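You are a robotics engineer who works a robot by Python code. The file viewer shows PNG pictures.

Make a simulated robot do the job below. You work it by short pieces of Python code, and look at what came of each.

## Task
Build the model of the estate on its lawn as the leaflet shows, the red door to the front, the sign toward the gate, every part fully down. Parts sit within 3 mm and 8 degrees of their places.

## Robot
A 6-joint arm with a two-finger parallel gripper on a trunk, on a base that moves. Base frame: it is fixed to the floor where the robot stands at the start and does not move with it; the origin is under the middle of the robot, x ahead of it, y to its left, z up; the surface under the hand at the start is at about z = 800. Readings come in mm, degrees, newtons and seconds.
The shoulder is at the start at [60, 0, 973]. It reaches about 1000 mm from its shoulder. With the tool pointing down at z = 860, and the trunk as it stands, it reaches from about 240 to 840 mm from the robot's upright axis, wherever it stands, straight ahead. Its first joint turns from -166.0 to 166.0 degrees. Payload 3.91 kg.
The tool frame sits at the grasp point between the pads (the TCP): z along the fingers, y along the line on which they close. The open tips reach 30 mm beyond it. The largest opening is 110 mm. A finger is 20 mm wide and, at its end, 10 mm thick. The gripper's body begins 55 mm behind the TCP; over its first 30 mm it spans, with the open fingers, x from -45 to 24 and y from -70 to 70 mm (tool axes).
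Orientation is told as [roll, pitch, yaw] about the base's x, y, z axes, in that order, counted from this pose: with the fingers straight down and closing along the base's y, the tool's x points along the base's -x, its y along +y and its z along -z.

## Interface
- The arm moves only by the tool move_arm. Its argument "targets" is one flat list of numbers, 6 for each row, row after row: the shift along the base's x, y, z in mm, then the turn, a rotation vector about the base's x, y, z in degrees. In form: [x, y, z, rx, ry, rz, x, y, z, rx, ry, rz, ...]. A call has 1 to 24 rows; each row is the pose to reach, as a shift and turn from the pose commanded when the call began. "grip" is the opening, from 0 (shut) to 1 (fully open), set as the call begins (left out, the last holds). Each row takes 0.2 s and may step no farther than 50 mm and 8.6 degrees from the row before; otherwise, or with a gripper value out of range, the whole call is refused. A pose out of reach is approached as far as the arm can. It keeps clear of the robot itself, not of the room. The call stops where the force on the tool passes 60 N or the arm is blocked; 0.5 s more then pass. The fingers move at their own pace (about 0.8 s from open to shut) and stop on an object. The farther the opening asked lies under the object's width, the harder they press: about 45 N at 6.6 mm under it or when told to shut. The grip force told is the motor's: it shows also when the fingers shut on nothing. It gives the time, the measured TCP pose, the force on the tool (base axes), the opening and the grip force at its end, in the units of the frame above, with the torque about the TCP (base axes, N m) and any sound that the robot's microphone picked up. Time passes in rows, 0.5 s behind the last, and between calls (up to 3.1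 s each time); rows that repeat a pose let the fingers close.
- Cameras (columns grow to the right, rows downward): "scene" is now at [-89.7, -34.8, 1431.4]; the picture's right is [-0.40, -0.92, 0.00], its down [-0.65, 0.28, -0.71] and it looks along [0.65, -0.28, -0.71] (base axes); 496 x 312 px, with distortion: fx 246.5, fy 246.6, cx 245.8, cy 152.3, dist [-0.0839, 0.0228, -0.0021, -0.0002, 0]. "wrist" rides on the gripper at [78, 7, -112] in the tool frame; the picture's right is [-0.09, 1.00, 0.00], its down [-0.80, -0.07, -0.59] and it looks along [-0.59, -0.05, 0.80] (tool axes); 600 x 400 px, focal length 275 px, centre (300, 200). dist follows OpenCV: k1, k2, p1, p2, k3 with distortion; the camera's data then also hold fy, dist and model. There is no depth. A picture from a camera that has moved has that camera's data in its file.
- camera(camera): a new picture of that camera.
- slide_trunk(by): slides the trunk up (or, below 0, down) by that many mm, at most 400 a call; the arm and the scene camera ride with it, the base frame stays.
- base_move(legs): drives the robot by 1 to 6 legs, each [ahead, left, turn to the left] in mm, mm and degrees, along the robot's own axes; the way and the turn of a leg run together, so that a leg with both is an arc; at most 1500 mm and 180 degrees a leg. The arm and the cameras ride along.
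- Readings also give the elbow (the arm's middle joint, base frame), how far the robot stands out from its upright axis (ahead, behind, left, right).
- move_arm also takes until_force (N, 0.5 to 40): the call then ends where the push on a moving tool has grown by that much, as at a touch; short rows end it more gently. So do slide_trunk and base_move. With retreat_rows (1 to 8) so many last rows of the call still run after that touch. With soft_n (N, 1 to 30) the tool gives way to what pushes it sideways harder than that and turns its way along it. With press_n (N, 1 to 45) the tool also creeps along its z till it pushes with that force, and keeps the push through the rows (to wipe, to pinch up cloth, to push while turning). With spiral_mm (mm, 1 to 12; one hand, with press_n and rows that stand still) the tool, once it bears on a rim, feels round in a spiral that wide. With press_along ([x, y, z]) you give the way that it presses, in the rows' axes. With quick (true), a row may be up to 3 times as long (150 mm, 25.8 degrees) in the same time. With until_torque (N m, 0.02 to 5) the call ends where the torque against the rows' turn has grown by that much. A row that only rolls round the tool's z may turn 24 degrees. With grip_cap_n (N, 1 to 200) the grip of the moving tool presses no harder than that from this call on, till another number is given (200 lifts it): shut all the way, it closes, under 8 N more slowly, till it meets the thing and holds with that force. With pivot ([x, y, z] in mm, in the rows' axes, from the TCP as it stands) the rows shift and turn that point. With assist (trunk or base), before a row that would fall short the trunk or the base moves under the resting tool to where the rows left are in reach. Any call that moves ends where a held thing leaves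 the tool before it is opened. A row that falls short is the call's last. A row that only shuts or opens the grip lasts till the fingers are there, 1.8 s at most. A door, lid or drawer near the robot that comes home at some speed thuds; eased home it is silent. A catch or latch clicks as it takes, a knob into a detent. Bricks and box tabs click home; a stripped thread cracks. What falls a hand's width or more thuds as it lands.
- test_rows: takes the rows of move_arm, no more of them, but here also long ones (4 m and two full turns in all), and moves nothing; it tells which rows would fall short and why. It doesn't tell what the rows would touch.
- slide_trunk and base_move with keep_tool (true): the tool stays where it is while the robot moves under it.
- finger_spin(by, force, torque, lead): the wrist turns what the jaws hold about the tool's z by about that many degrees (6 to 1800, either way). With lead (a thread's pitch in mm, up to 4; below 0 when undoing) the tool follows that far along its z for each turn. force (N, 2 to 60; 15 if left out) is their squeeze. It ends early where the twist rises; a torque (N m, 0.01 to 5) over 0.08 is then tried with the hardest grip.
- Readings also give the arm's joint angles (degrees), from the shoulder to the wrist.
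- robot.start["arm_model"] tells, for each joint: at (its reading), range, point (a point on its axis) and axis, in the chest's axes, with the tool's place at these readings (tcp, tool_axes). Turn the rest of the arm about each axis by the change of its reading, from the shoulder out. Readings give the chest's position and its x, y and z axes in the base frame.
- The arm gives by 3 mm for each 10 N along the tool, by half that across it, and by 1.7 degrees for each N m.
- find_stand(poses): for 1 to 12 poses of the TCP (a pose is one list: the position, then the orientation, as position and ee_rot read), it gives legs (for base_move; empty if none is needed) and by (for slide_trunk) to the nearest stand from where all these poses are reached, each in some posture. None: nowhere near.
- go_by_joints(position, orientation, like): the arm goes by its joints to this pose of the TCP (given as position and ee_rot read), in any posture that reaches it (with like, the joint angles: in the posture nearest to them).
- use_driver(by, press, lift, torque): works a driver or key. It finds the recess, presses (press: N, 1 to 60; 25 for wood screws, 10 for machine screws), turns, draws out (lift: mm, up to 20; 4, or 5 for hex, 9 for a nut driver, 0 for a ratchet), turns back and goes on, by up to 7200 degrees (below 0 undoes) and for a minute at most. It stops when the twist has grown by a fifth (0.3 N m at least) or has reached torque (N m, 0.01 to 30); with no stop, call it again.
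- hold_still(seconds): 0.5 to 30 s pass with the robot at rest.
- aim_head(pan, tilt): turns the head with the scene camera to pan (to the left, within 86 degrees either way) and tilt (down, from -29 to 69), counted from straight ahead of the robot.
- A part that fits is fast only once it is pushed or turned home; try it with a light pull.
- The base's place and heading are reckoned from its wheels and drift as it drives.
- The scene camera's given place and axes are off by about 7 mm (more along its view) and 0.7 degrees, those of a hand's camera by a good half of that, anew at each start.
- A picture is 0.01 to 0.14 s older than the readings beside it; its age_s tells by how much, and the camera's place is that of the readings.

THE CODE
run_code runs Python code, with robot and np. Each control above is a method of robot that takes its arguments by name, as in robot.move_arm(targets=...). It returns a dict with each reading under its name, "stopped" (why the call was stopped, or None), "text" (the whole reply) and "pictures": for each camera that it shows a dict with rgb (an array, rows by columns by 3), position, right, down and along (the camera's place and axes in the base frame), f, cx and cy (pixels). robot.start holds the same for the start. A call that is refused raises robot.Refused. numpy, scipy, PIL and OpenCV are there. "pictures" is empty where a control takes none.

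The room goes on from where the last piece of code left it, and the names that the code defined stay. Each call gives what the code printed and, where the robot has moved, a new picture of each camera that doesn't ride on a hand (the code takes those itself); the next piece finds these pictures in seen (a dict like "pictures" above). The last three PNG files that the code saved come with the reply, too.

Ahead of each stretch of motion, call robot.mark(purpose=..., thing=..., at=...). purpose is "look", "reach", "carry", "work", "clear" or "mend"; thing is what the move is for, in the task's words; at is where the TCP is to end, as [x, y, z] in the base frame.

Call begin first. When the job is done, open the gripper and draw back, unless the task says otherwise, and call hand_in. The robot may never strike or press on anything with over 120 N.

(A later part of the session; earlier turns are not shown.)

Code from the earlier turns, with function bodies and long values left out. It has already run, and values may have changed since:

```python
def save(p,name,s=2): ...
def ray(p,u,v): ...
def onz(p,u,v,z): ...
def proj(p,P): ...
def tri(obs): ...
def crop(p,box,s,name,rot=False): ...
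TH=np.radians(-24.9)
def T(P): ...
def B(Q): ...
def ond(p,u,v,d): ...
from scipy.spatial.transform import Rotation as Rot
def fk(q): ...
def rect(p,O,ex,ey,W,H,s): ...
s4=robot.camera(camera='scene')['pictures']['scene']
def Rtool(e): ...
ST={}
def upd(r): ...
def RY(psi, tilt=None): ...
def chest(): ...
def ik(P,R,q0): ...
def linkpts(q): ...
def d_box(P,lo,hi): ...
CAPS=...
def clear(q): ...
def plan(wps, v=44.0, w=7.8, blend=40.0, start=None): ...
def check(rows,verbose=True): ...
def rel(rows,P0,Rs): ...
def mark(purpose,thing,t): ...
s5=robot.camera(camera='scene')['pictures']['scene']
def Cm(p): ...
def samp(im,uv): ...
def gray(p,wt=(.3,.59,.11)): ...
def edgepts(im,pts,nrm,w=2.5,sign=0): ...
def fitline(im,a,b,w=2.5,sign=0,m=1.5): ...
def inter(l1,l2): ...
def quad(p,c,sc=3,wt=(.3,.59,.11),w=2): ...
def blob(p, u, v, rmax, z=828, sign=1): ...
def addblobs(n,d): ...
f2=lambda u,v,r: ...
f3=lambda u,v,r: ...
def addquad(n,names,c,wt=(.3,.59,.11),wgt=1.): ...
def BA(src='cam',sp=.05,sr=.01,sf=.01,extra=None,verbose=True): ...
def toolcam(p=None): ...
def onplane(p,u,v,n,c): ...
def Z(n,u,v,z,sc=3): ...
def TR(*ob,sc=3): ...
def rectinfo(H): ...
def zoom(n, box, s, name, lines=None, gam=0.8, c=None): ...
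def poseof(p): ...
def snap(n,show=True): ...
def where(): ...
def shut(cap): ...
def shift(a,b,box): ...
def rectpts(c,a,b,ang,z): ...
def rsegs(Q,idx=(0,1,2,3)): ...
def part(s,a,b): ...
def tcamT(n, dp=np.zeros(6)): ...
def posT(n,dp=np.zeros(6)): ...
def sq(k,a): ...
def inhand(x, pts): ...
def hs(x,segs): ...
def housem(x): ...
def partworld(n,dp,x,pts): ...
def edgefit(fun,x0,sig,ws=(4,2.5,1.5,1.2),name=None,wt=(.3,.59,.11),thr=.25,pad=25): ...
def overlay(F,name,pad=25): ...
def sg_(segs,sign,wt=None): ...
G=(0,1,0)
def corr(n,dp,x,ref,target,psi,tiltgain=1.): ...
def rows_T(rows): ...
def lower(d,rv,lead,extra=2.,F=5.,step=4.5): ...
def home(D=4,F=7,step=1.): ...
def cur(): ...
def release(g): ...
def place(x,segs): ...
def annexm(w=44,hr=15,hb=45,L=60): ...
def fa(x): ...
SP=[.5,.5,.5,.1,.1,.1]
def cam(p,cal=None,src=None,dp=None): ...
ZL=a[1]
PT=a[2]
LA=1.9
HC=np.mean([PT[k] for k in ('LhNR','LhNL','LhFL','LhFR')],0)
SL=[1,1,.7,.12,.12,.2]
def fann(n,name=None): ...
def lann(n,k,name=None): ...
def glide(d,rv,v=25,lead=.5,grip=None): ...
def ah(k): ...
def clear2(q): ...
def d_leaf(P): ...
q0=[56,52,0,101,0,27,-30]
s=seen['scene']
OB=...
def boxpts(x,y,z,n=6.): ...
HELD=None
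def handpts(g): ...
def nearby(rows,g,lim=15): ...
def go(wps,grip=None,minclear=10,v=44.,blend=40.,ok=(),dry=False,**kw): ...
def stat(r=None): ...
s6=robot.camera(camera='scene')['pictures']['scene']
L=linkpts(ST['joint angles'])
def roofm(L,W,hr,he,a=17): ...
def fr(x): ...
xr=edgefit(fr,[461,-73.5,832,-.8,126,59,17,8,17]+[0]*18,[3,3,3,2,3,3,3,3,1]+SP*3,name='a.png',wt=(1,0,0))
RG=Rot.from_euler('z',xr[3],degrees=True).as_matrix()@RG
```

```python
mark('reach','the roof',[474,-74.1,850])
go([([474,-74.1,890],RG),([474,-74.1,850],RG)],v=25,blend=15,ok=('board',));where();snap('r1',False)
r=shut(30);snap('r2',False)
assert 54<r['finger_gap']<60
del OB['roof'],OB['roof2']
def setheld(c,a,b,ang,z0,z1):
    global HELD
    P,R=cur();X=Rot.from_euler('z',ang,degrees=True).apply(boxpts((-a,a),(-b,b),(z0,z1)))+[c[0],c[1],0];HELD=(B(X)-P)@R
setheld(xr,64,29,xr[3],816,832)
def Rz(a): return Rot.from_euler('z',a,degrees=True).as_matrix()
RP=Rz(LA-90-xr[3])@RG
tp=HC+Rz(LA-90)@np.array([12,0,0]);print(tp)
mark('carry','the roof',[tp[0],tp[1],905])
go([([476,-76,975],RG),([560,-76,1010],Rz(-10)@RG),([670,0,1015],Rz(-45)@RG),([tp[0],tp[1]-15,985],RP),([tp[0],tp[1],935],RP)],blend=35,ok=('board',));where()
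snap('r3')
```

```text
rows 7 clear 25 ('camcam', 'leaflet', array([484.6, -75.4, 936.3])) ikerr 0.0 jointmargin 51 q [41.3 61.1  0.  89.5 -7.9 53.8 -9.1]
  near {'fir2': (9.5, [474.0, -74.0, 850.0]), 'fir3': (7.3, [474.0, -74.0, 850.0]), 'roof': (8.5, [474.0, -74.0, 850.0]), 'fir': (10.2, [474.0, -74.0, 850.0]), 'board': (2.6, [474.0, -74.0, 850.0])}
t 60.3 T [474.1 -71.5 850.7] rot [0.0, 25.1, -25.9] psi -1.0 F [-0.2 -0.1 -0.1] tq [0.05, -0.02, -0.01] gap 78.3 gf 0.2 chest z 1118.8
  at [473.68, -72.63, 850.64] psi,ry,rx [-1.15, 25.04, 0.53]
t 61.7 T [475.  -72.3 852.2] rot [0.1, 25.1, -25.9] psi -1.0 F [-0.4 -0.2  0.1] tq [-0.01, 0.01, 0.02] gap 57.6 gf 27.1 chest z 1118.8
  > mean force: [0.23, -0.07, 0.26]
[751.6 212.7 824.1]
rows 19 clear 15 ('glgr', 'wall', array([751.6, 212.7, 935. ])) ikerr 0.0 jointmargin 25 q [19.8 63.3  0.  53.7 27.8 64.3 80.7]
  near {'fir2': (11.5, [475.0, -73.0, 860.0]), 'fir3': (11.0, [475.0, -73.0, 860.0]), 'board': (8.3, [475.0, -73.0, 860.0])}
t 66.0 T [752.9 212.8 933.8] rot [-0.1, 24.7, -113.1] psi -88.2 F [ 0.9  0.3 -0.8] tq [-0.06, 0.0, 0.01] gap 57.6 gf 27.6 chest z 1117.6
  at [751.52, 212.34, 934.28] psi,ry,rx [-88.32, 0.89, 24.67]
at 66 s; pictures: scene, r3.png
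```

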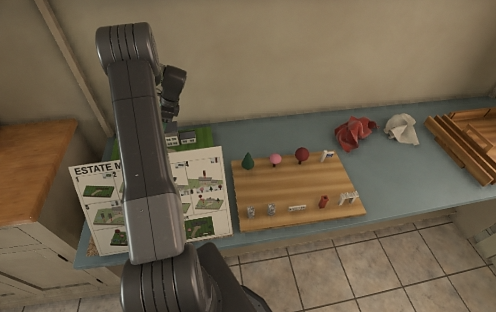

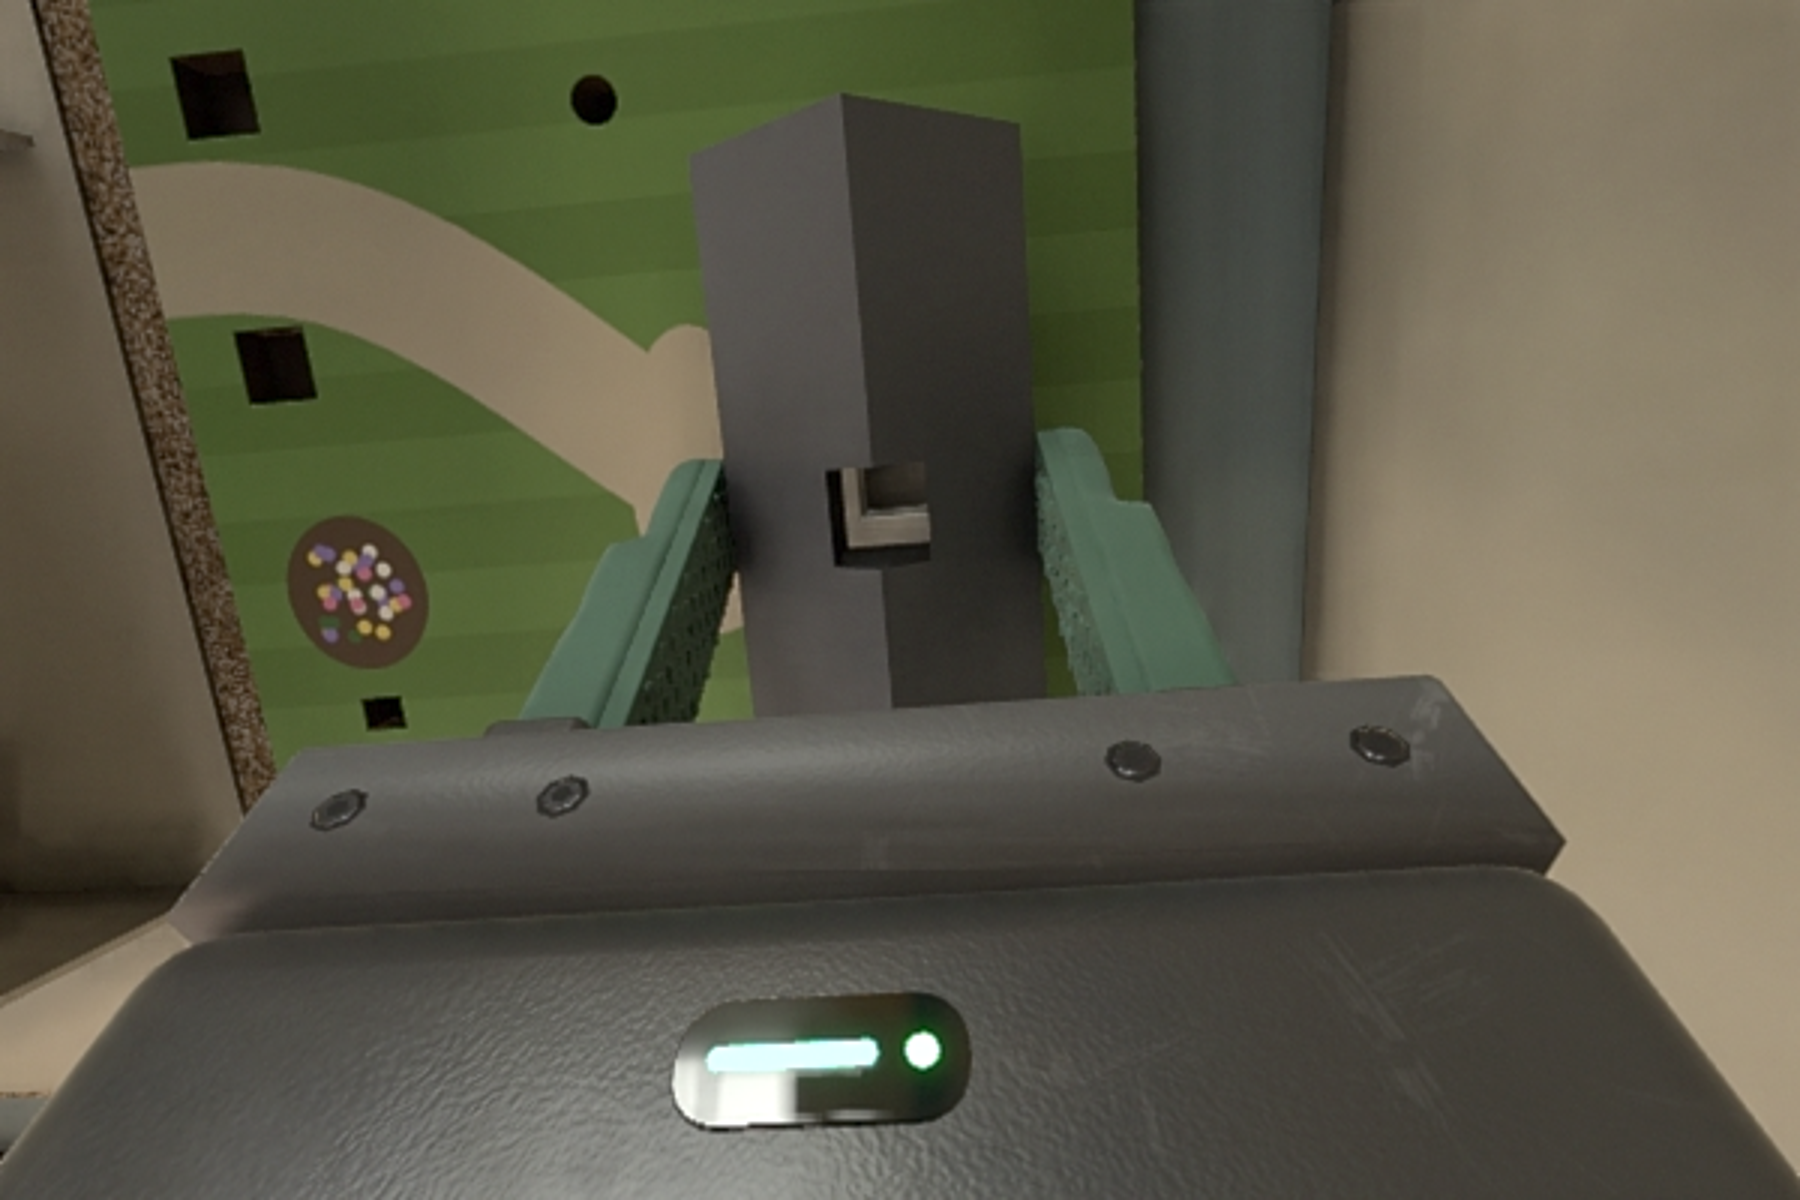

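```python
def circ(c,r,z,n=10,a0=0,a1=360):
    a=np.radians(np.linspace(a1,a0,n+1));r=r*(1+(np.radians(a1-a0)/n)**2/9);P=np.c_[c[0]+r*np.cos(a),c[1]+r*np.sin(a),np.full(n+1,z)];return [(P[i],P[i+1]) for i in range(n)]
def lm(keys):
    S=[]
    for k in keys:
        S+= rsegs(sq(k,20.6)) if k in('Lpl','Lpr') else ah(k) if k in('La1','La2') else rsegs(sq(k,12.6)) if k=='Lsign' else circ(PT[k],6.2,ZL)
    return sg_(S,-1,G)
def loc(n,keys,extra=[],name=None,x0=np.zeros(6)): return edgefit(lambda x:[(tcamT(n,x),lm(keys)+extra)],x0,SL,name=name)
def froof(n,name=None,x0=None):
    def m(x):
        a=roofm(x[6],x[7],x[8],8,x[9]);return [part(a['left'][0],0,.38),part(a['right'][0],.6,1),part(a['right'][0],.1,.2),part(a['left'][0],.65,.85)]+a['near']+[a['ridge'][0],part(a['ridge'][1],0,.35)]+[a['hole'][5],a['hole'][4]]+sg_(a['hole'][1:3],1)
    return edgefit(lambda x:[(toolcam(n),hs(x,m(x)))],x0 if x0 is not None else [*Rot.from_euler('y',-25,degrees=True).apply([-12,0,-20.5]),0,-25,0,127.5,57.9,20.2,16.5],[2,.5,2,.7,.7,.5,.3,.15,.3,.2],name=name,ws=(6,4,2.5,1.5,1.2),wt=(0.2,0.1,.7))
x2=froof('r2');xr_=froof('r3','a.png')
hh=rsegs(rectpts(HC,17,17,LA,870.3))
dp=loc('r3',['Lpl','Lpr','La1','Lcherry'])
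overlay([(tcamT('r3',dp),hh)],'b.png',15)
d,rv=corr('r3',dp,xr_,[0,0,-14],[HC[0],HC[1],871.4],LA-90,.7)
```

```text
fit [-1.29, 0.31, -23.77, -0.12, -25.48, -0.17, 127.46, 57.9, 20.18, 16.61] 
  sd [0.17, 0.06, 0.4, 0.19, 0.32, 0.08, 0.28, 0.13, 0.27, 0.16] 
  res [0.0, 0.0, -0.6, -0.0, 0.1, -0.0, -0.0, -0.1, 0.0, -0.0, -1.5]
fit [-1.08, 0.16, -24.23, -0.44, -24.95, -0.29, 127.47, 57.86, 20.22, 16.74] 
  sd [0.18, 0.07, 0.45, 0.21, 0.38, 0.1, 0.28, 0.13, 0.28, 0.12] 
  res [-0.0, 0.1, -0.9, 0.5, -0.5, 0.3, 0.1, -0.0, 0.1, -0.3, -0.4, -0.2]
fit [-0.31, -1.29, -0.24, -0.02, -0.01, 0.15] 
  sd [0.22, 0.31, 0.32, 0.08, 0.09, 0.06] 
  res [-0.1, -0.1, -0.3, -0.3, -0.1, 0.0, -0.2, -0.2, -0.2, -0.1, 0.0, 0.0, -0.2, -0.0, 0.0, 0.2, -0.1, -0.2, 0.0, -0.1, -0.1, 0.1]
part at [750.81, 222.06, 898.47] shift [0.17, 2.45, -27.11] turn [0.21, -0.4, 0.05]
at 66 s; pictures: a.png, b.png
```

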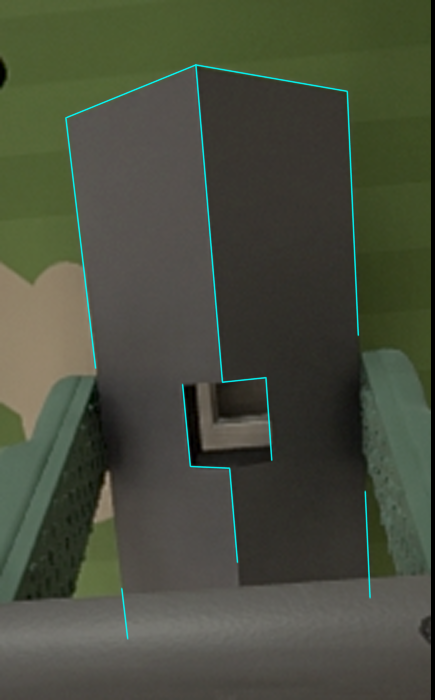

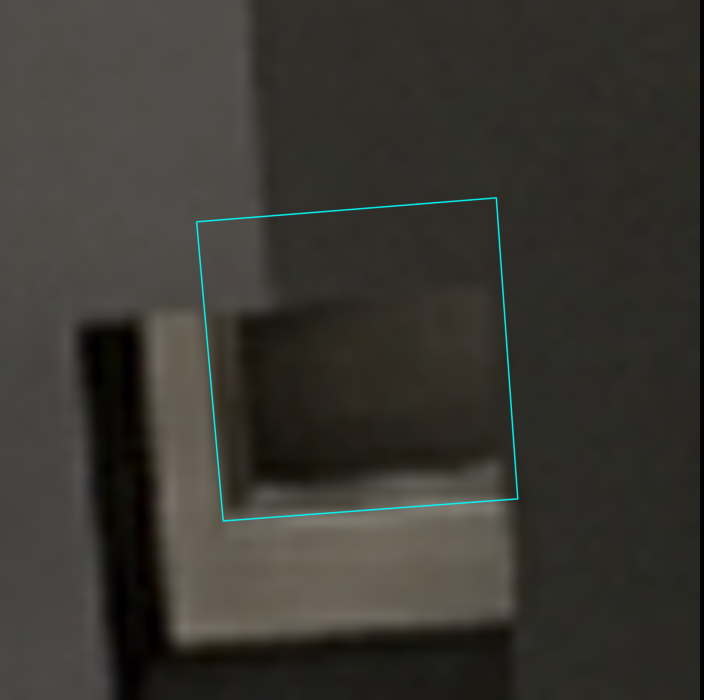

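```python
glide([d[0],d[1],-16],rv,v=10,lead=.8);snap('r4',False)
xr_=froof('r4',x0=xr_);dp=loc('r4',['Lpl','Lpr','La1','Lcherry'])
overlay([(tcamT('r4',dp),hh)],'b.png',15)
d,rv=corr('r4',dp,xr_,[0,0,-14],[HC[0],HC[1],871.4],LA-90,.5)
if np.abs(d[:2]).max()<1.5:
    lower(d,rv,2.5,extra=6,F=7,step=2.5);snap('r5')
    xr_=froof('r5',x0=xr_);dp=loc('r5',['Lpl','Lpr','Lcherry'])
    Q=partworld('r5',dp,xr_,rectpts((0,0),120,50,0,-8));print(Q);rectinfo(Q)
```

```text
t 67.0 T [750.7 215.7 920.2] rot [0.4, 25.2, -112.7] psi -87.8 F [ 0.2  0.1 -0.8] tq [-0.04, -0.04, 0.0] gap 57.6 gf 27.6 chest z 1117.6
fit [-1.01, 0.23, -24.47, -0.39, -24.72, -0.19, 127.46, 57.84, 20.26, 16.88] 
  sd [0.18, 0.07, 0.43, 0.22, 0.38, 0.1, 0.28, 0.13, 0.28, 0.16] 
  res [0.0, 0.0, 0.2, 0.0, -0.4, 0.2, -0.0, 0.2, 0.0, -0.1, -1.3, -1.2]
fit [-0.16, -1.92, -0.83, -0.06, -0.02, -0.02] 
  sd [0.2, 0.29, 0.33, 0.08, 0.09, 0.06] 
  res [-0.1, -0.1, -0.3, -0.3, -0.1, -0.0, -0.3, -0.1, -0.3, 0.0, -0.0, -0.2, -0.0, 0.1, 0.0, -0.1, -0.1, -0.1, -0.1, -0.0, -0.1]
part at [750.75, 224.82, 882.59] shift [0.48, -0.06, -11.15] turn [-0.18, 0.01, -0.02]
t 68.9 T [752.  215.4 908.5] rot [0.4, 25.3, -112.7] psi -87.8 F [-0.2  0.1  0.7] tq [0.11, 0.0, -0.03] gap 57.6 gf 27.3 chest z 1117.5
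  > stopped in row 7: the force on the tool changed by as much as was asked; the commanded pose now lies on the row's line, as far along as the tool got
  at [751.51, 214.5, 908.34] psi,ry,rx [-88.02, 0.57, 25.24]
fit [-1.13, 0.25, -23.96, -0.38, -25.24, -0.21, 127.41, 57.87, 20.22, 16.93] 
  sd [0.18, 0.07, 0.42, 0.21, 0.37, 0.09, 0.28, 0.13, 0.28, 0.16] 
  res [0.1, 0.1, -0.2, -0.1, -0.4, 0.2, 0.1, 0.1, 0.2, -0.1, -1.2, -1.3]
fit [-0.25, -1.19, -0.53, -0.06, -0.04, 0.03] 
  sd [0.21, 0.28, 0.4, 0.1, 0.09, 0.06] 
  res [-0.1, -0.2, -0.4, -0.3, -0.2, -0.1, -0.2, -0.1, -0.0, -0.1, -0.0, 0.1, -0.2, -0.1, -0.2, 0.1, -0.2, -0.2]
[[724.2 283.6 878.6]
 [774.2 285.3 878.5]
 [778.2 165.4 878.7]
 [728.3 163.7 878.7]]
centre [751.2 224.5 878.6] sides [50.0, 120.0, 50.0, 120.0] ang [1.9, 1.9, 1.9, 1.9]
at 69 s; pictures: scene, b.png, r5.png
```

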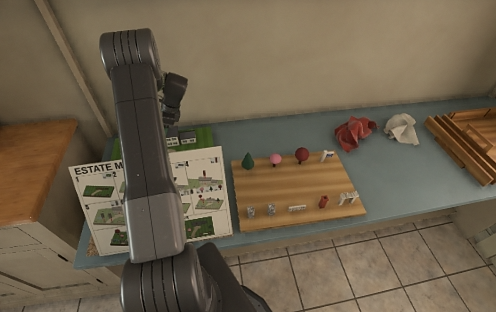

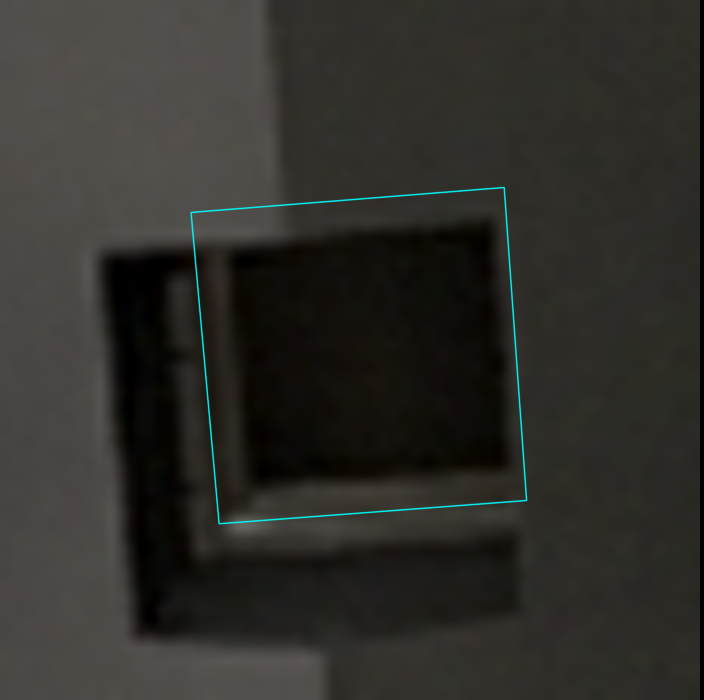

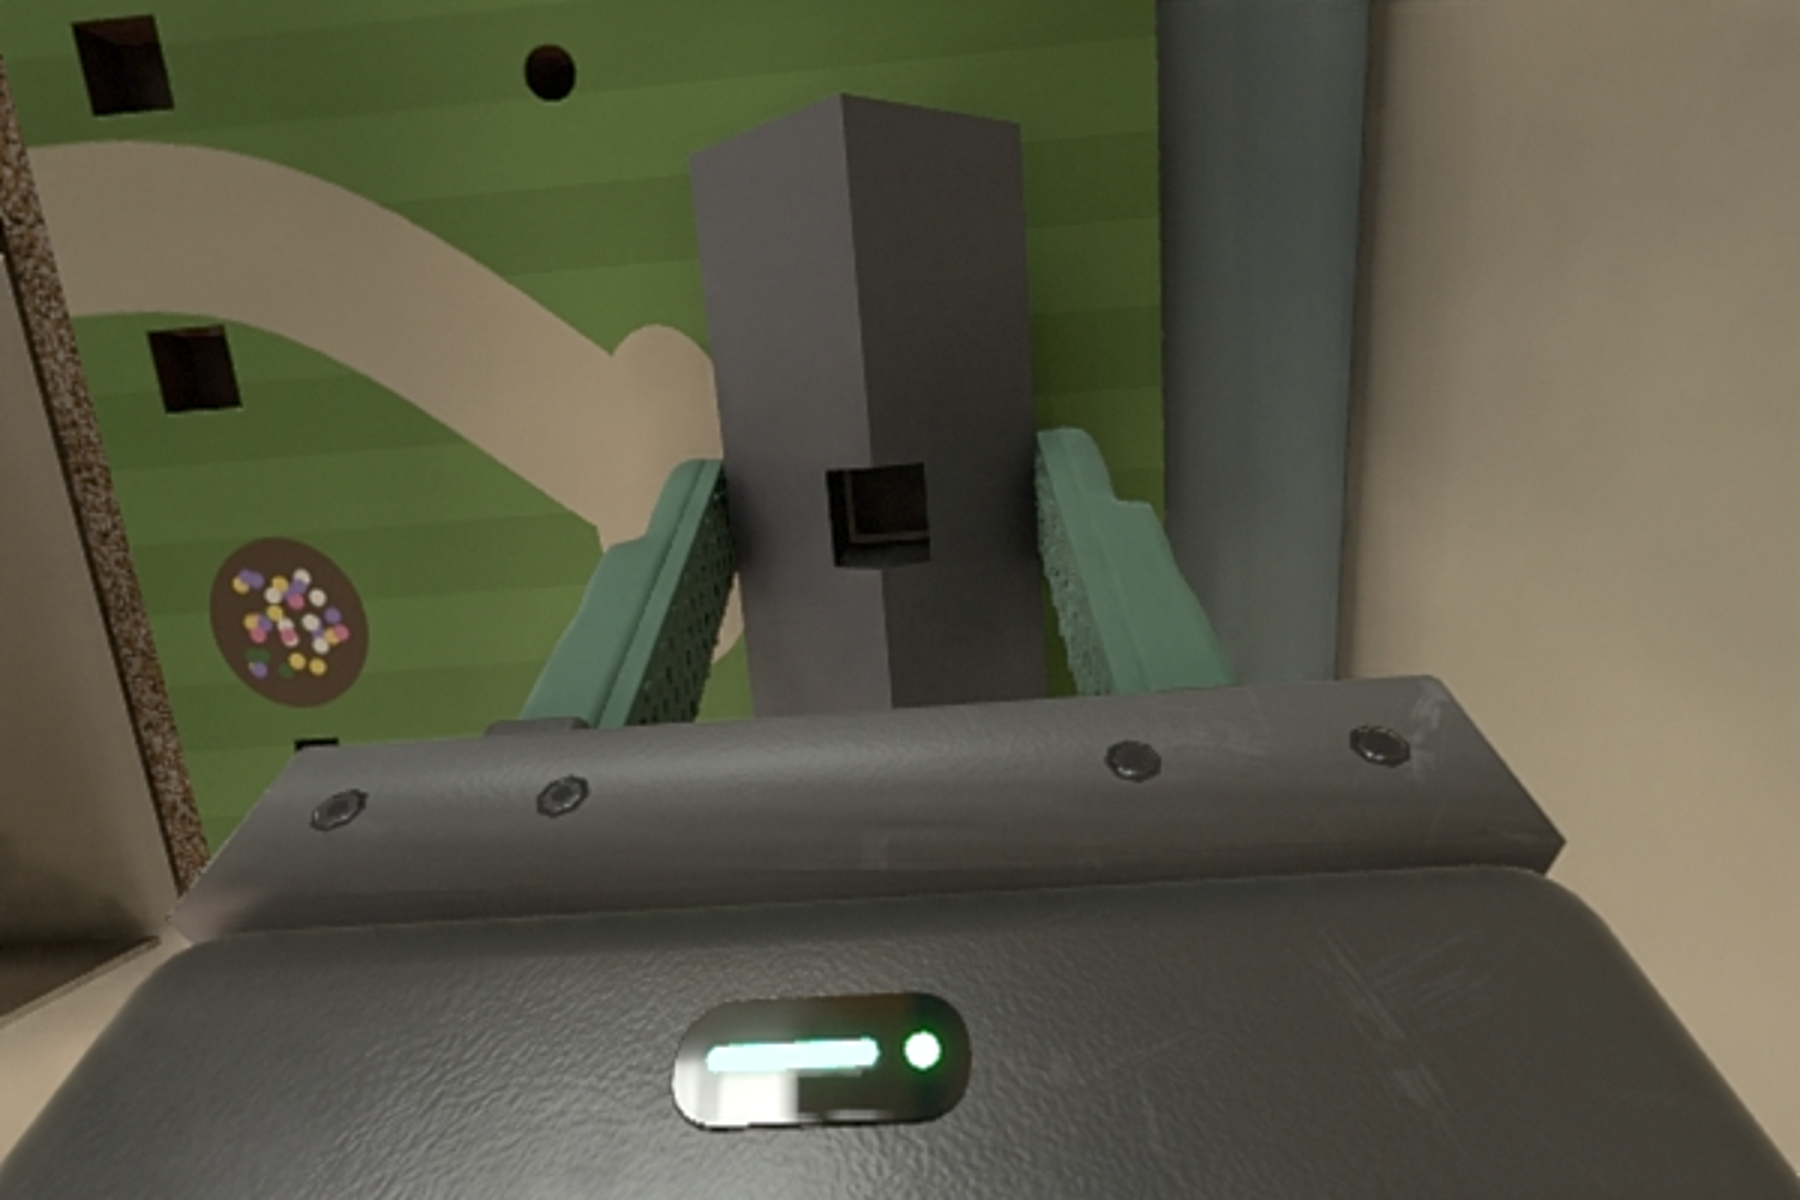

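```python
print('chim',TR(('b1',352,62),('b2',974,263)),TR(('b1',418,57),('b2',1049,265)),Z('b2',968,152,817),Z('b2',1022,152,817))
HELD=None
mark('clear','the roof',[751.5,212,985])
release(74);snap('r6',False)
xr6=froof('r6',x0=xr_);dp=loc('r6',['Lpl','Lpr','Lcherry']);Q=partworld('r6',dp,xr6,rectpts((0,0),120,50,0,-8));print(Q);rectinfo(Q)
OB['roof']=(751.2,224.5,29,64,LA,887);OB['roof2']=(751.2,224.5,12,64,LA,907)
go([([751,212,975],RP)])
mark('reach','the chimney',[360,-331,898])
go([([650,0,1015],RY(-45,[8,6,0])),([500,-190,1005],RY(-10)),([358,-331,945],RY(0))],blend=60,grip=44);where()
snap('c0')
s7=robot.camera(camera='scene')['pictures']['scene'];crop(s7,(100,100,230,180),10,'a.png')
```

```text
chim (array([ 372.2, -334.5,  871. ]), [0.7, 0.7]) (array([ 372.4, -315.4,  873.3]), [1.0, 1.0]) [ 353.6 -332.9  817. ] [ 353.6 -316.7  817. ]
t 69.7 T [752.3 215.6 908.6] rot [0.2, 24.8, -113.0] psi -88.1 F [ 0.1 -0.  -1. ] tq [-0.02, 0.01, 0.02] gap 73.6 gf 0.1 chest z 1117.6
  > mean force: [0.16, -0.05, 0.57]
fit [-1.17, 0.18, -23.96, -0.45, -24.96, -0.18, 127.39, 57.86, 20.22, 17.03] 
  sd [0.18, 0.07, 0.44, 0.22, 0.39, 0.1, 0.28, 0.13, 0.28, 0.16] 
  res [-0.0, -0.0, 0.2, 0.1, -0.4, 0.2, 0.1, 0.2, 0.2, -0.1, -0.9, -1.4]
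fit [-0.17, -0.68, -0.64, -0.05, -0.07, 0.11] 
  sd [0.21, 0.28, 0.4, 0.1, 0.09, 0.06] 
  res [-0.1, -0.2, -0.3, -0.3, -0.2, -0.2, -0.2, -0.1, -0.3, -0.1, -0.1, 0.0, -0.2, -0.3, -0.1, -0.0, -0.2, 0.1]
[[724.2 283.5 878.5]
 [774.2 285.2 878.3]
 [778.3 165.3 878.7]
 [728.3 163.6 879. ]]
centre [751.2 224.4 878.6] sides [50.0, 120.0, 50.0, 120.0] ang [2.0, 2.0, 2.0, 2.0]
rows 4 clear 15 ('glgr', 'wall', array([751.5, 213.6, 922.3])) ikerr 0.0 jointmargin 48 q [19.7 59.7  0.  53.6 27.2 67.5 82.6]
  near {'roof': (7.8, [752.0, 214.0, 915.0]), 'house': (13.2, [752.0, 214.0, 915.0])}
t 70.9 T [751.2 212.7 975.2] rot [0.2, 25.1, -112.8] psi -87.9 F [-0.8  0.3 -0.2] tq [0.0, -0.01, -0.01] gap 73.6 gf 0.0 chest z 1117.6
rows 19 clear 21 ('glgr', 'wall', array([744.1, 198.1, 977.7])) ikerr 0.0 jointmargin 44 q [ 78.8  49.1   0.   85.    0.1  45.9 -53.9]
  near {}
t 75.7 T [ 358.7 -330.2  946. ] rot [0.3, -0.2, -25.2] psi -0.3 F [-1.1 -0.5 -0.2] tq [-0.02, -0.01, 0.01] gap 43.3 gf 0.1 chest z 1117.9
  at [358.22, -329.88, 945.3] psi,ry,rx [-0.31, -0.19, 0.28]
at 76 s; pictures: scene, c0.png, a.png
```

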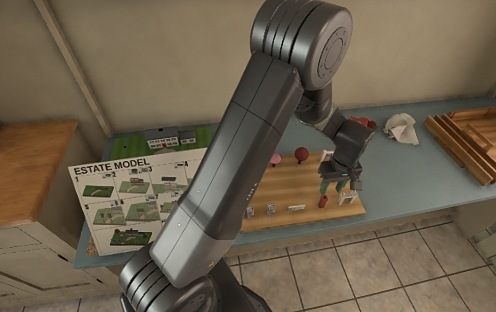

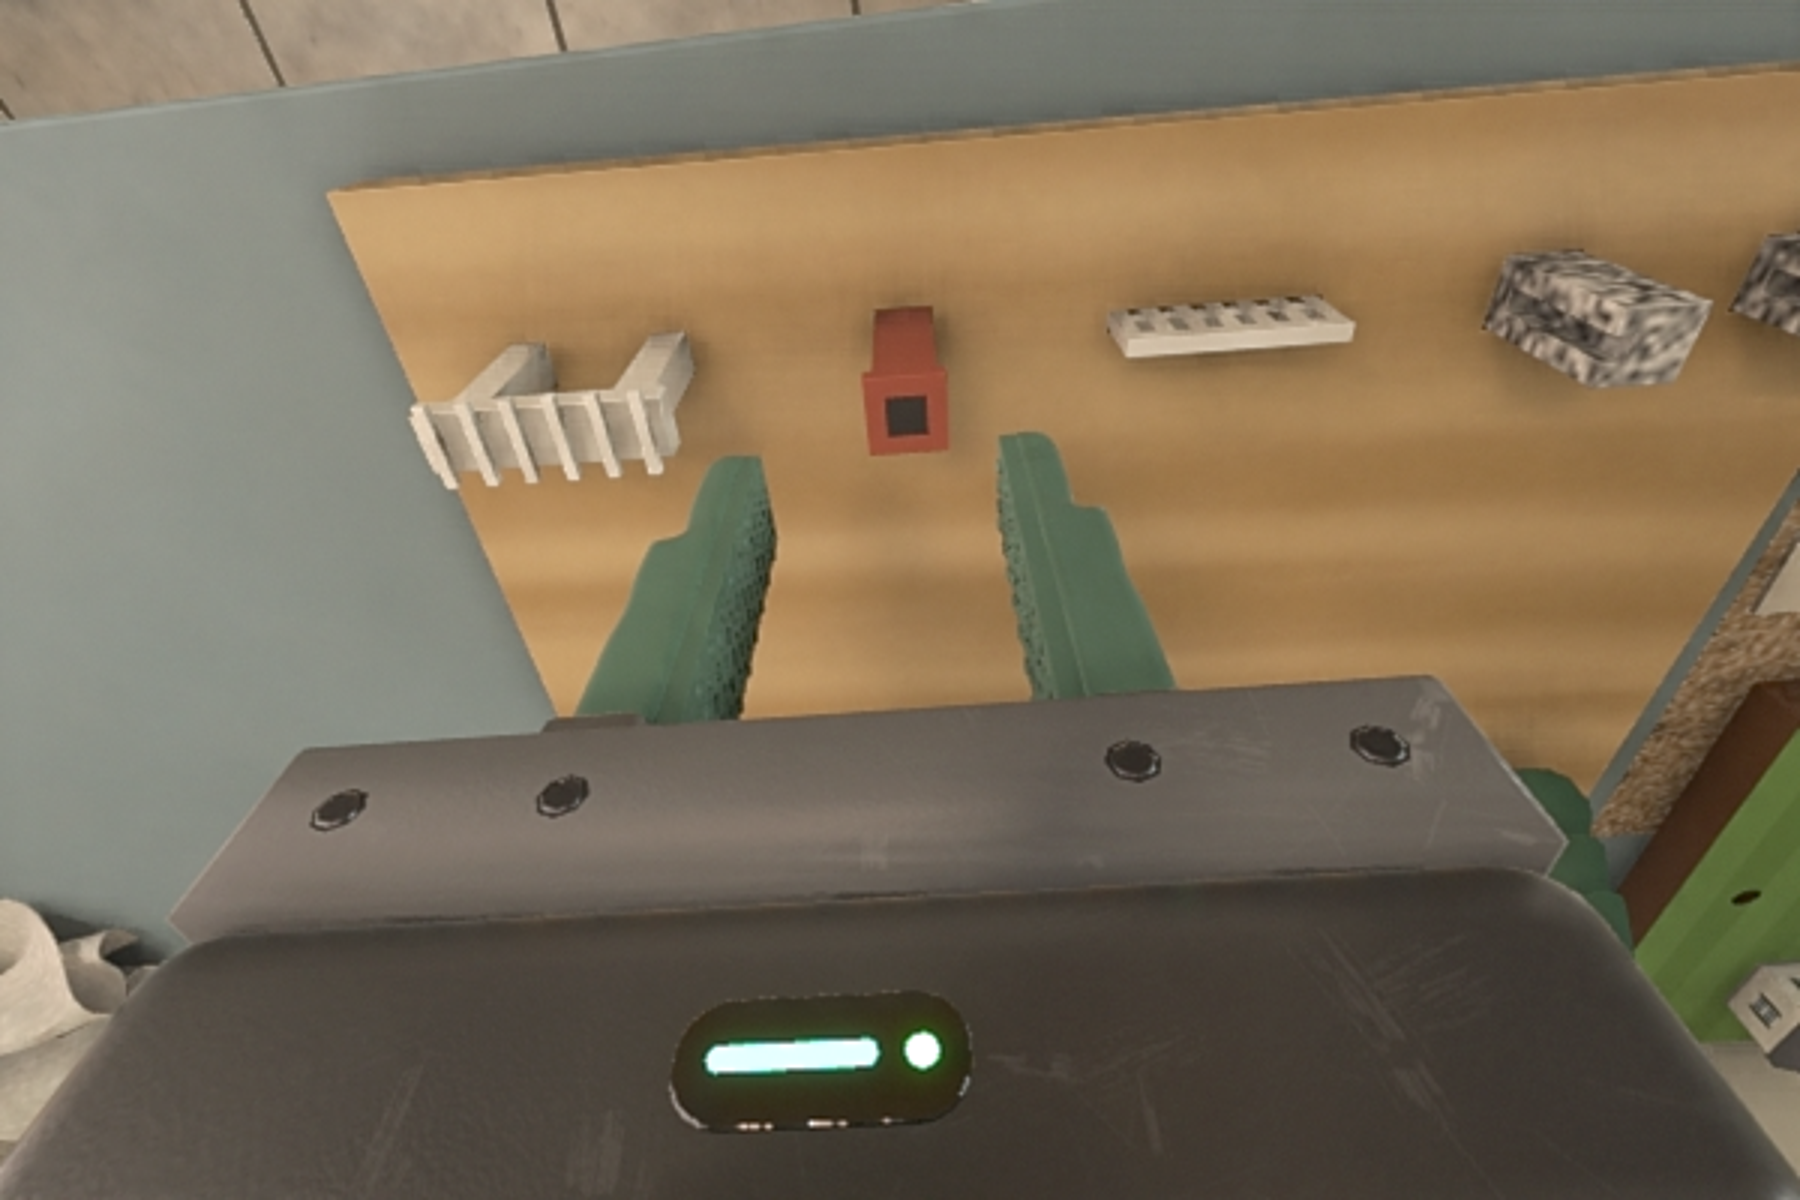

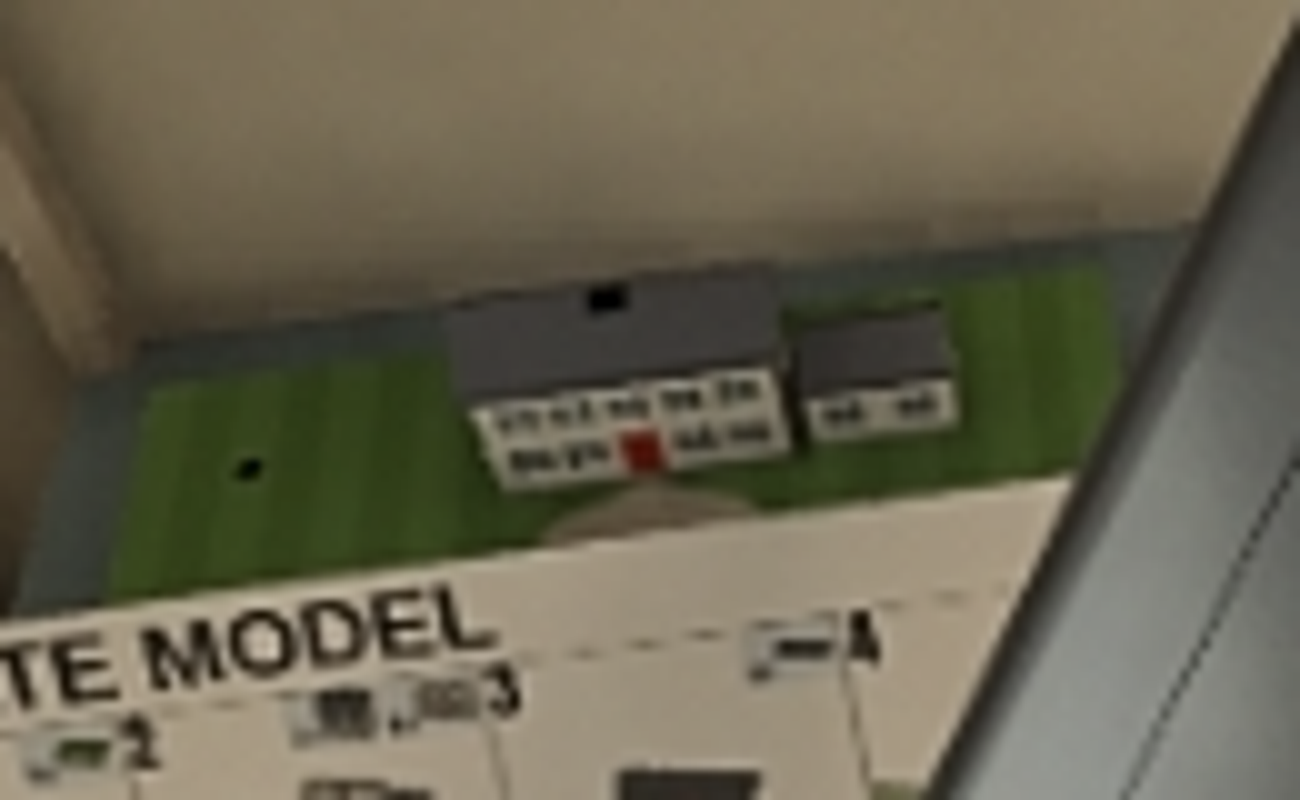

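```python
RED=(1,-1,0)
def chimm(a,h,b=16):
    Q=rectpts((0,0),a,a,0,0);Bq=rectpts((0,0),b,b,0,-h);Tq=rectpts((0,0),b,b,0,-12)
    return dict(top=sg_(rsegs(Q),1,RED),flue=sg_(rsegs(rectpts((0,0),10,10,0,0)),-1,(1,0,0)),bot=sg_([(Bq[0],Bq[1])],1,RED),shaft=sg_([(Tq[0],Bq[0]),(Bq[1],Tq[1])],1,RED))
def fc(x):
    m=chimm(x[4],x[5])
    return [(tcamT('c0'),place(x,m['top'][1:]+m['flue']+m['bot']+m['shaft'])),(tcamT('b2',x[6:12]),place(x,m['top'][1:3]+m['flue']+m['bot'])),(tcamT('b1',x[12:18]),place(x,m['top'][2:]+m['flue'][1:]))]
xc=edgefit(fc,[362,-324.8,873,0,20,56]+[0]*12,[3,3,4,3,1,4]+SP*2,name='a.png')
t=toolcam();print('hole far wall',onplane(t,884/3,645/3,[1,0,0],1.35-8.5),onplane(t,884/3,593/3,[1,0,0],1.35-8.4))
```

```text
fit [362.41, -324.64, 869.62, -1.42, 19.66, 55.78, -0.14, -0.13, -0.04, -0.01, -0.02, 0.01, -0.57, 0.41, -0.21, 0.06, 0.05, -0.08] 
  sd [0.34, 0.08, 0.77, 0.56, 0.17, 0.86, 0.27, 0.25, 0.47, 0.09, 0.09, 0.1, 0.38, 0.4, 0.47, 0.09, 0.09, 0.09] 
  res [-0.2, 0.2, -0.3, -0.0, 0.1, -0.1, 0.0, 0.3, 0.1, -0.1, -0.0, 0.1, 0.1, -0.0, -0.1, 0.1, -0.2, 0.0, 0.1, 0.0, -0.2, -0.2]
hole far wall [-7.2  0.1 -6.4] [-7.  -0.1  8. ]
at 76 s; pictures: none, as the robot has not moved
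```

```python
OB['chim']=(362.4,-324.6,10,10,-1.4,871)
mark('reach','the chimney',[363.3,-324.8,891])
go([([363.3,-324.8,915],RY(-1.2)),([363.3,-324.8,891],RY(-1.2))],v=25,blend=10,grip=36);where();snap('c1',False)
def fchim(n,name=None,x0=None,hid=False):
    def m(x):
        a=chimm(x[6],x[7]);return [a['top'][2]]+a['flue']+([] if hid else a['bot']+a['shaft'])+[a['top'][0][:2]+(1,(1,1,1))]
    return edgefit(lambda x:[(toolcam(n),hs(x,m(x)))],x0 if x0 is not None else [-1,0,-21,0,0,0,19.8,55.5],[3,2,2,.7,.7,.7,.2,.7],name=name,ws=(6,4,2.5,1.5,1.2))
x=fchim('c1','a.png')
assert abs(x[1])<2.5 and -24<x[2]<-18.5
r=shut(25)
assert 17<r['finger_gap']<21
del OB['chim'];setheld(xc,10,10,0,816,871)
mark('carry','the chimney',[HC[0],HC[1],933])
go([([364,-323,995],RY(-1.2)),([600,-110,1025],RY(-42)),([HC[0],HC[1]-20,1015],RY(-88.1)),([HC[0],HC[1]-1,1003],RY(-88.1))],blend=55,ok=('board',));where()
snap('c2')
```

```text
rows 5 clear 208 ('f0f1', 'leaflet', array([ 363.3, -324.8,  891. ])) ikerr 0.0 jointmargin 63 q [ 77.6  54.8   0.   85.7  -0.1  39.4 -51.4]
  near {'chim': (7.8, [363.0, -325.0, 895.0])}
t 77.1 T [ 363.6 -323.7  890.6] rot [0.0, 0.0, -25.6] psi -0.7 F [ 0.7 -0.5  0.4] tq [0.02, -0.02, 0.0] gap 35.4 gf 0.0 chest z 1117.9
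  at [363.37, -324.49, 890.14] psi,ry,rx [-0.73, 0.01, -0.04]
fit [-0.31, -0.12, -20.08, 0.26, -0.24, -0.19, 19.79, 55.35] 
  sd [0.56, 0.11, 0.94, 0.25, 0.36, 0.59, 0.19, 0.64] 
  res [0.7, 0.1, 0.0, -0.3, -0.0, 0.1, -0.1, -0.1, -1.1]
t 78.7 T [ 363.7 -323.7  890.8] rot [-0.1, 0.1, -25.7] psi -0.8 F [ 0.   1.1 -0.2] tq [0.0, 0.04, 0.01] gap 19.2 gf 21.8 chest z 1117.9
  > mean force: [0.1, 0.12, -0.1]
rows 21 clear 16 ('glgr', 'wall', array([ 751.2,  216.5, 1007.5])) ikerr 0.0 jointmargin 47 q [ 10.3  57.7   0.   54.4  -0.1  67.9 102.8]
  near {'board': (8.5, [364.0, -324.0, 899.0])}
t 83.9 T [ 751.7  222.8 1002.5] rot [0.0, 0.1, -113.3] psi -88.4 F [-0.1  0.5 -0.9] tq [-0.02, 0.03, 0.02] gap 19.2 gf 21.6 chest z 1118.1
  at [751.6, 222.21, 1002.49] psi,ry,rx [-88.38, -0.01, 0.17]
at 84 s; pictures: scene, a.png, c2.png
```

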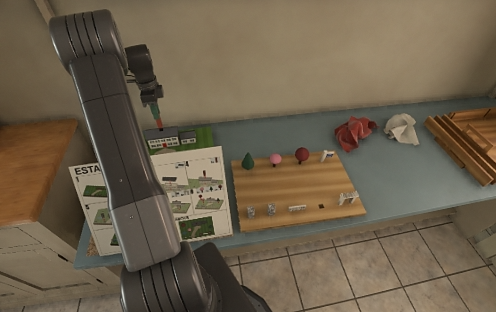

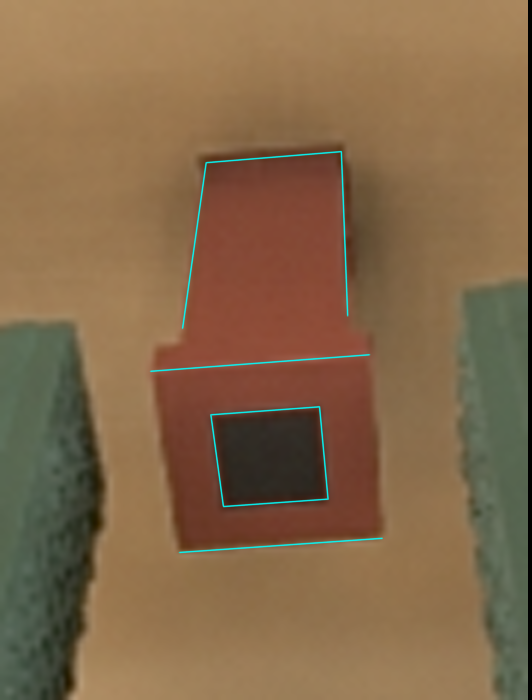

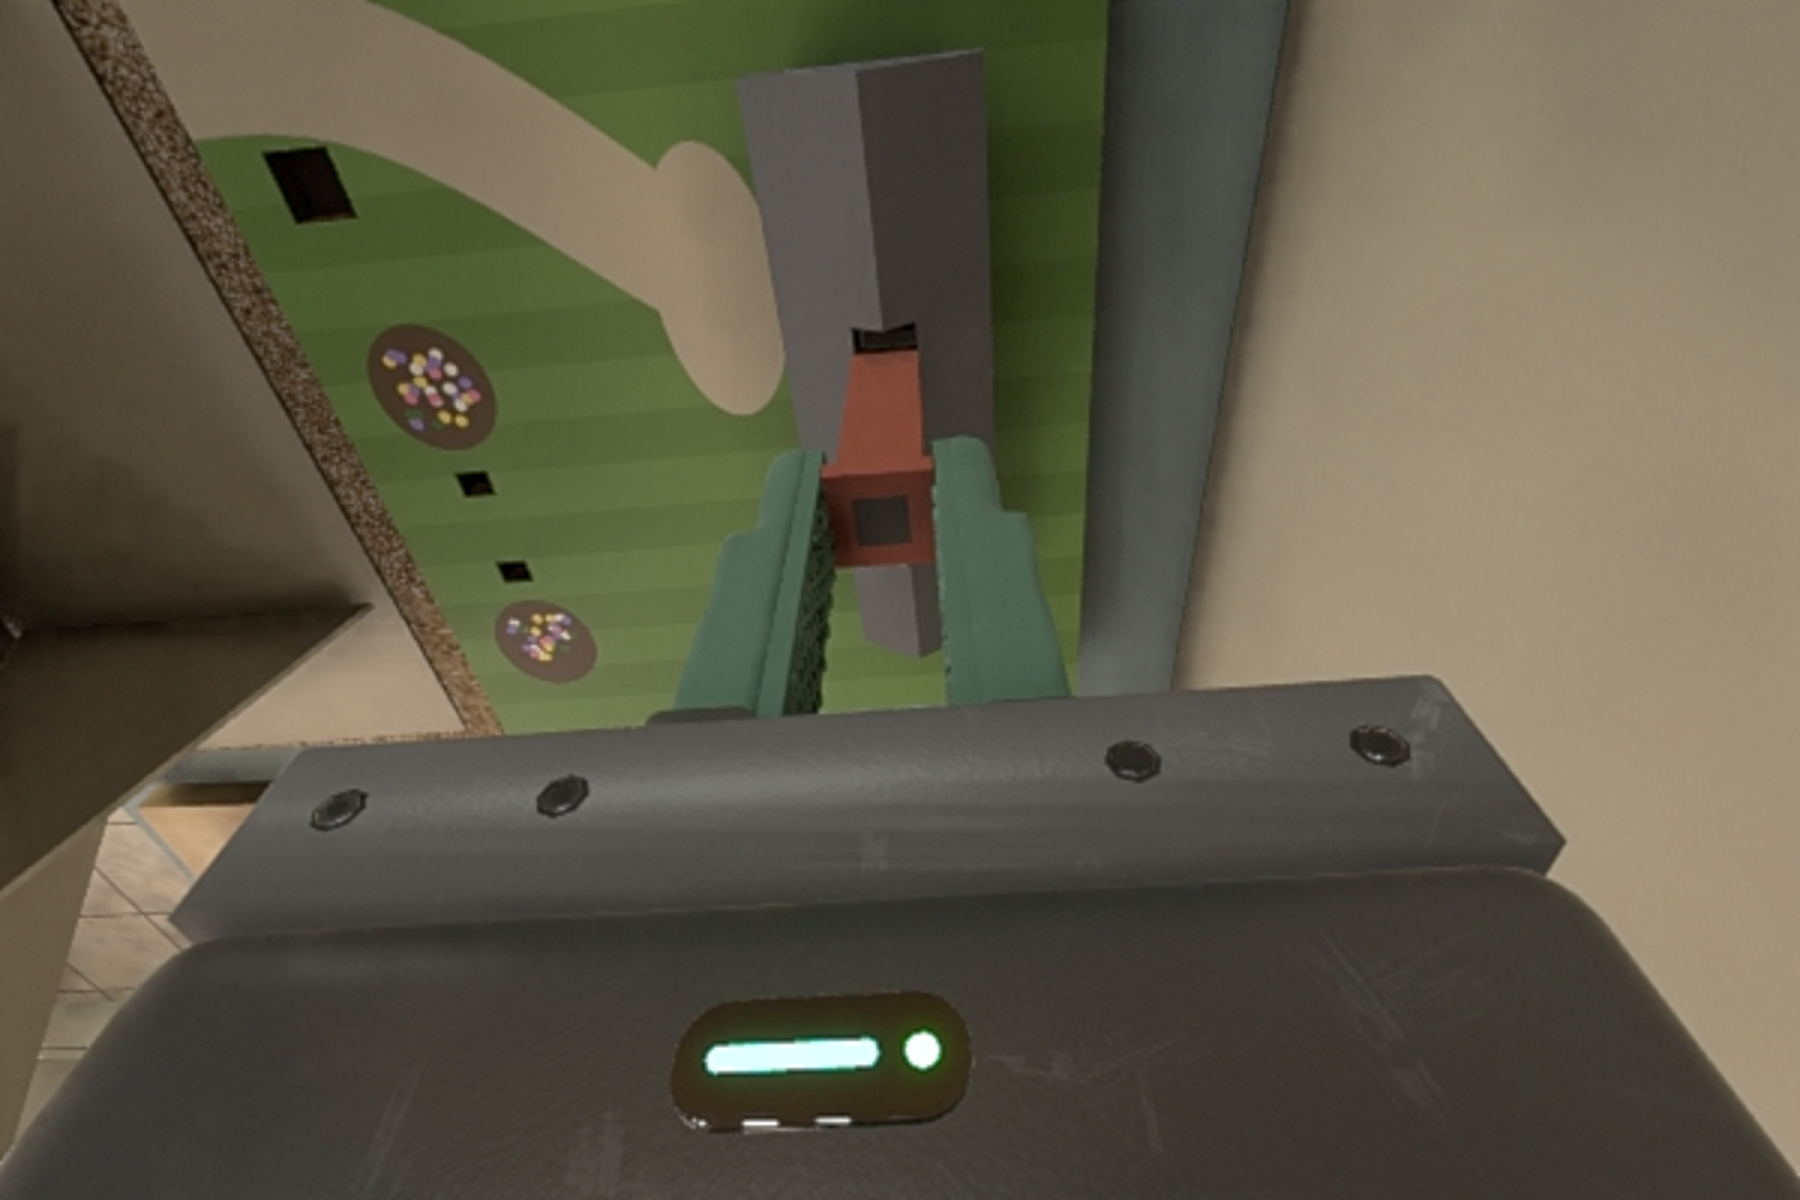

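```python
def fchim(n,name=None,x0=None,hid=False,sh=5):
    def m(x):
        a=chimm(x[6],x[7],x[8]);return [a['top'][2]]+a['flue']+([] if hid else sg_(a['bot'],1,(1,0,0))+a['shaft'])+[a['top'][0][:2]+(-1,(1,0,0))]
    return edgefit(lambda x:[(toolcam(n),hs(x,m(x)))],x0 if x0 is not None else [-.3,0,-20.1,0,0,0,19.8,67,16],[1,.5,.5,.5,.4,.5,.2,sh,.2],name=name,ws=(4,2.5,1.5,1.2))
xc2=fchim('c2','a.png')
RC=np.array([751.2,224.5,886.4,LA-90])
rm=roofm(127.5,57.9,20.2,8,16.8)
def roofsegs(k=.1): return place(RC,[part(rm['left'][0],0,.6),part(rm['right'][0],.75,1),rm['ridge'][0]]+rm['hole'][:2]+[part(rm['hole'][2],0,.3),part(rm['hole'][5],.7,1)])
dp=loc('c2',['Lpr','La1','La2'])
dp=loc('c2',['Lpr','La1','La2'],roofsegs(),'b.png')
d,rv=corr('c2',dp,xc2,[0,0,-xc2[7]],[RC[0],RC[1],856.5],LA-90,.5)
zoom('c2',(780,270,990,600),10,'c.png')
print(shift('c1','c2',(850,490,915,555)))
```

```text
fit [-0.57, 0.21, -20.02, 0.38, -0.01, -0.15, 19.77, 65.65, 16.14] 
  sd [0.27, 0.09, 0.44, 0.19, 0.36, 0.42, 0.15, 1.21, 0.15] 
  res [0.1, -0.1, 0.0, -0.3, -0.0, 0.0, -0.1, -0.5, -0.0]
fit [-0.16, -0.04, 0.13, -0.02, 0.02, 0.01] 
  sd [0.45, 0.51, 0.46, 0.1, 0.1, 0.09] 
  res [-0.1, -0.1, -0.1, -0.1, -0.0, 0.0, 0.0, 0.1, 0.1, 0.0, 0.1, 0.1]
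fit [-0.56, 0.24, -0.1, -0.07, -0.03, 0.07] 
  sd [0.16, 0.22, 0.37, 0.07, 0.07, 0.05] 
  res [-0.1, 0.0, 0.0, -0.1, -0.0, -0.0, 0.0, 0.1, 0.1, -0.0, 0.1, 0.2, -0.1, -0.2, -0.1, 0.0, 0.0, 0.2, 0.3]
part at [751.71, 223.15, 916.73] shift [-0.2, 1.41, -60.22] turn [-0.05, 0.2, 0.36]
[-0.1 -0.9]
at 84 s; pictures: a.png, b.png, c.png
```

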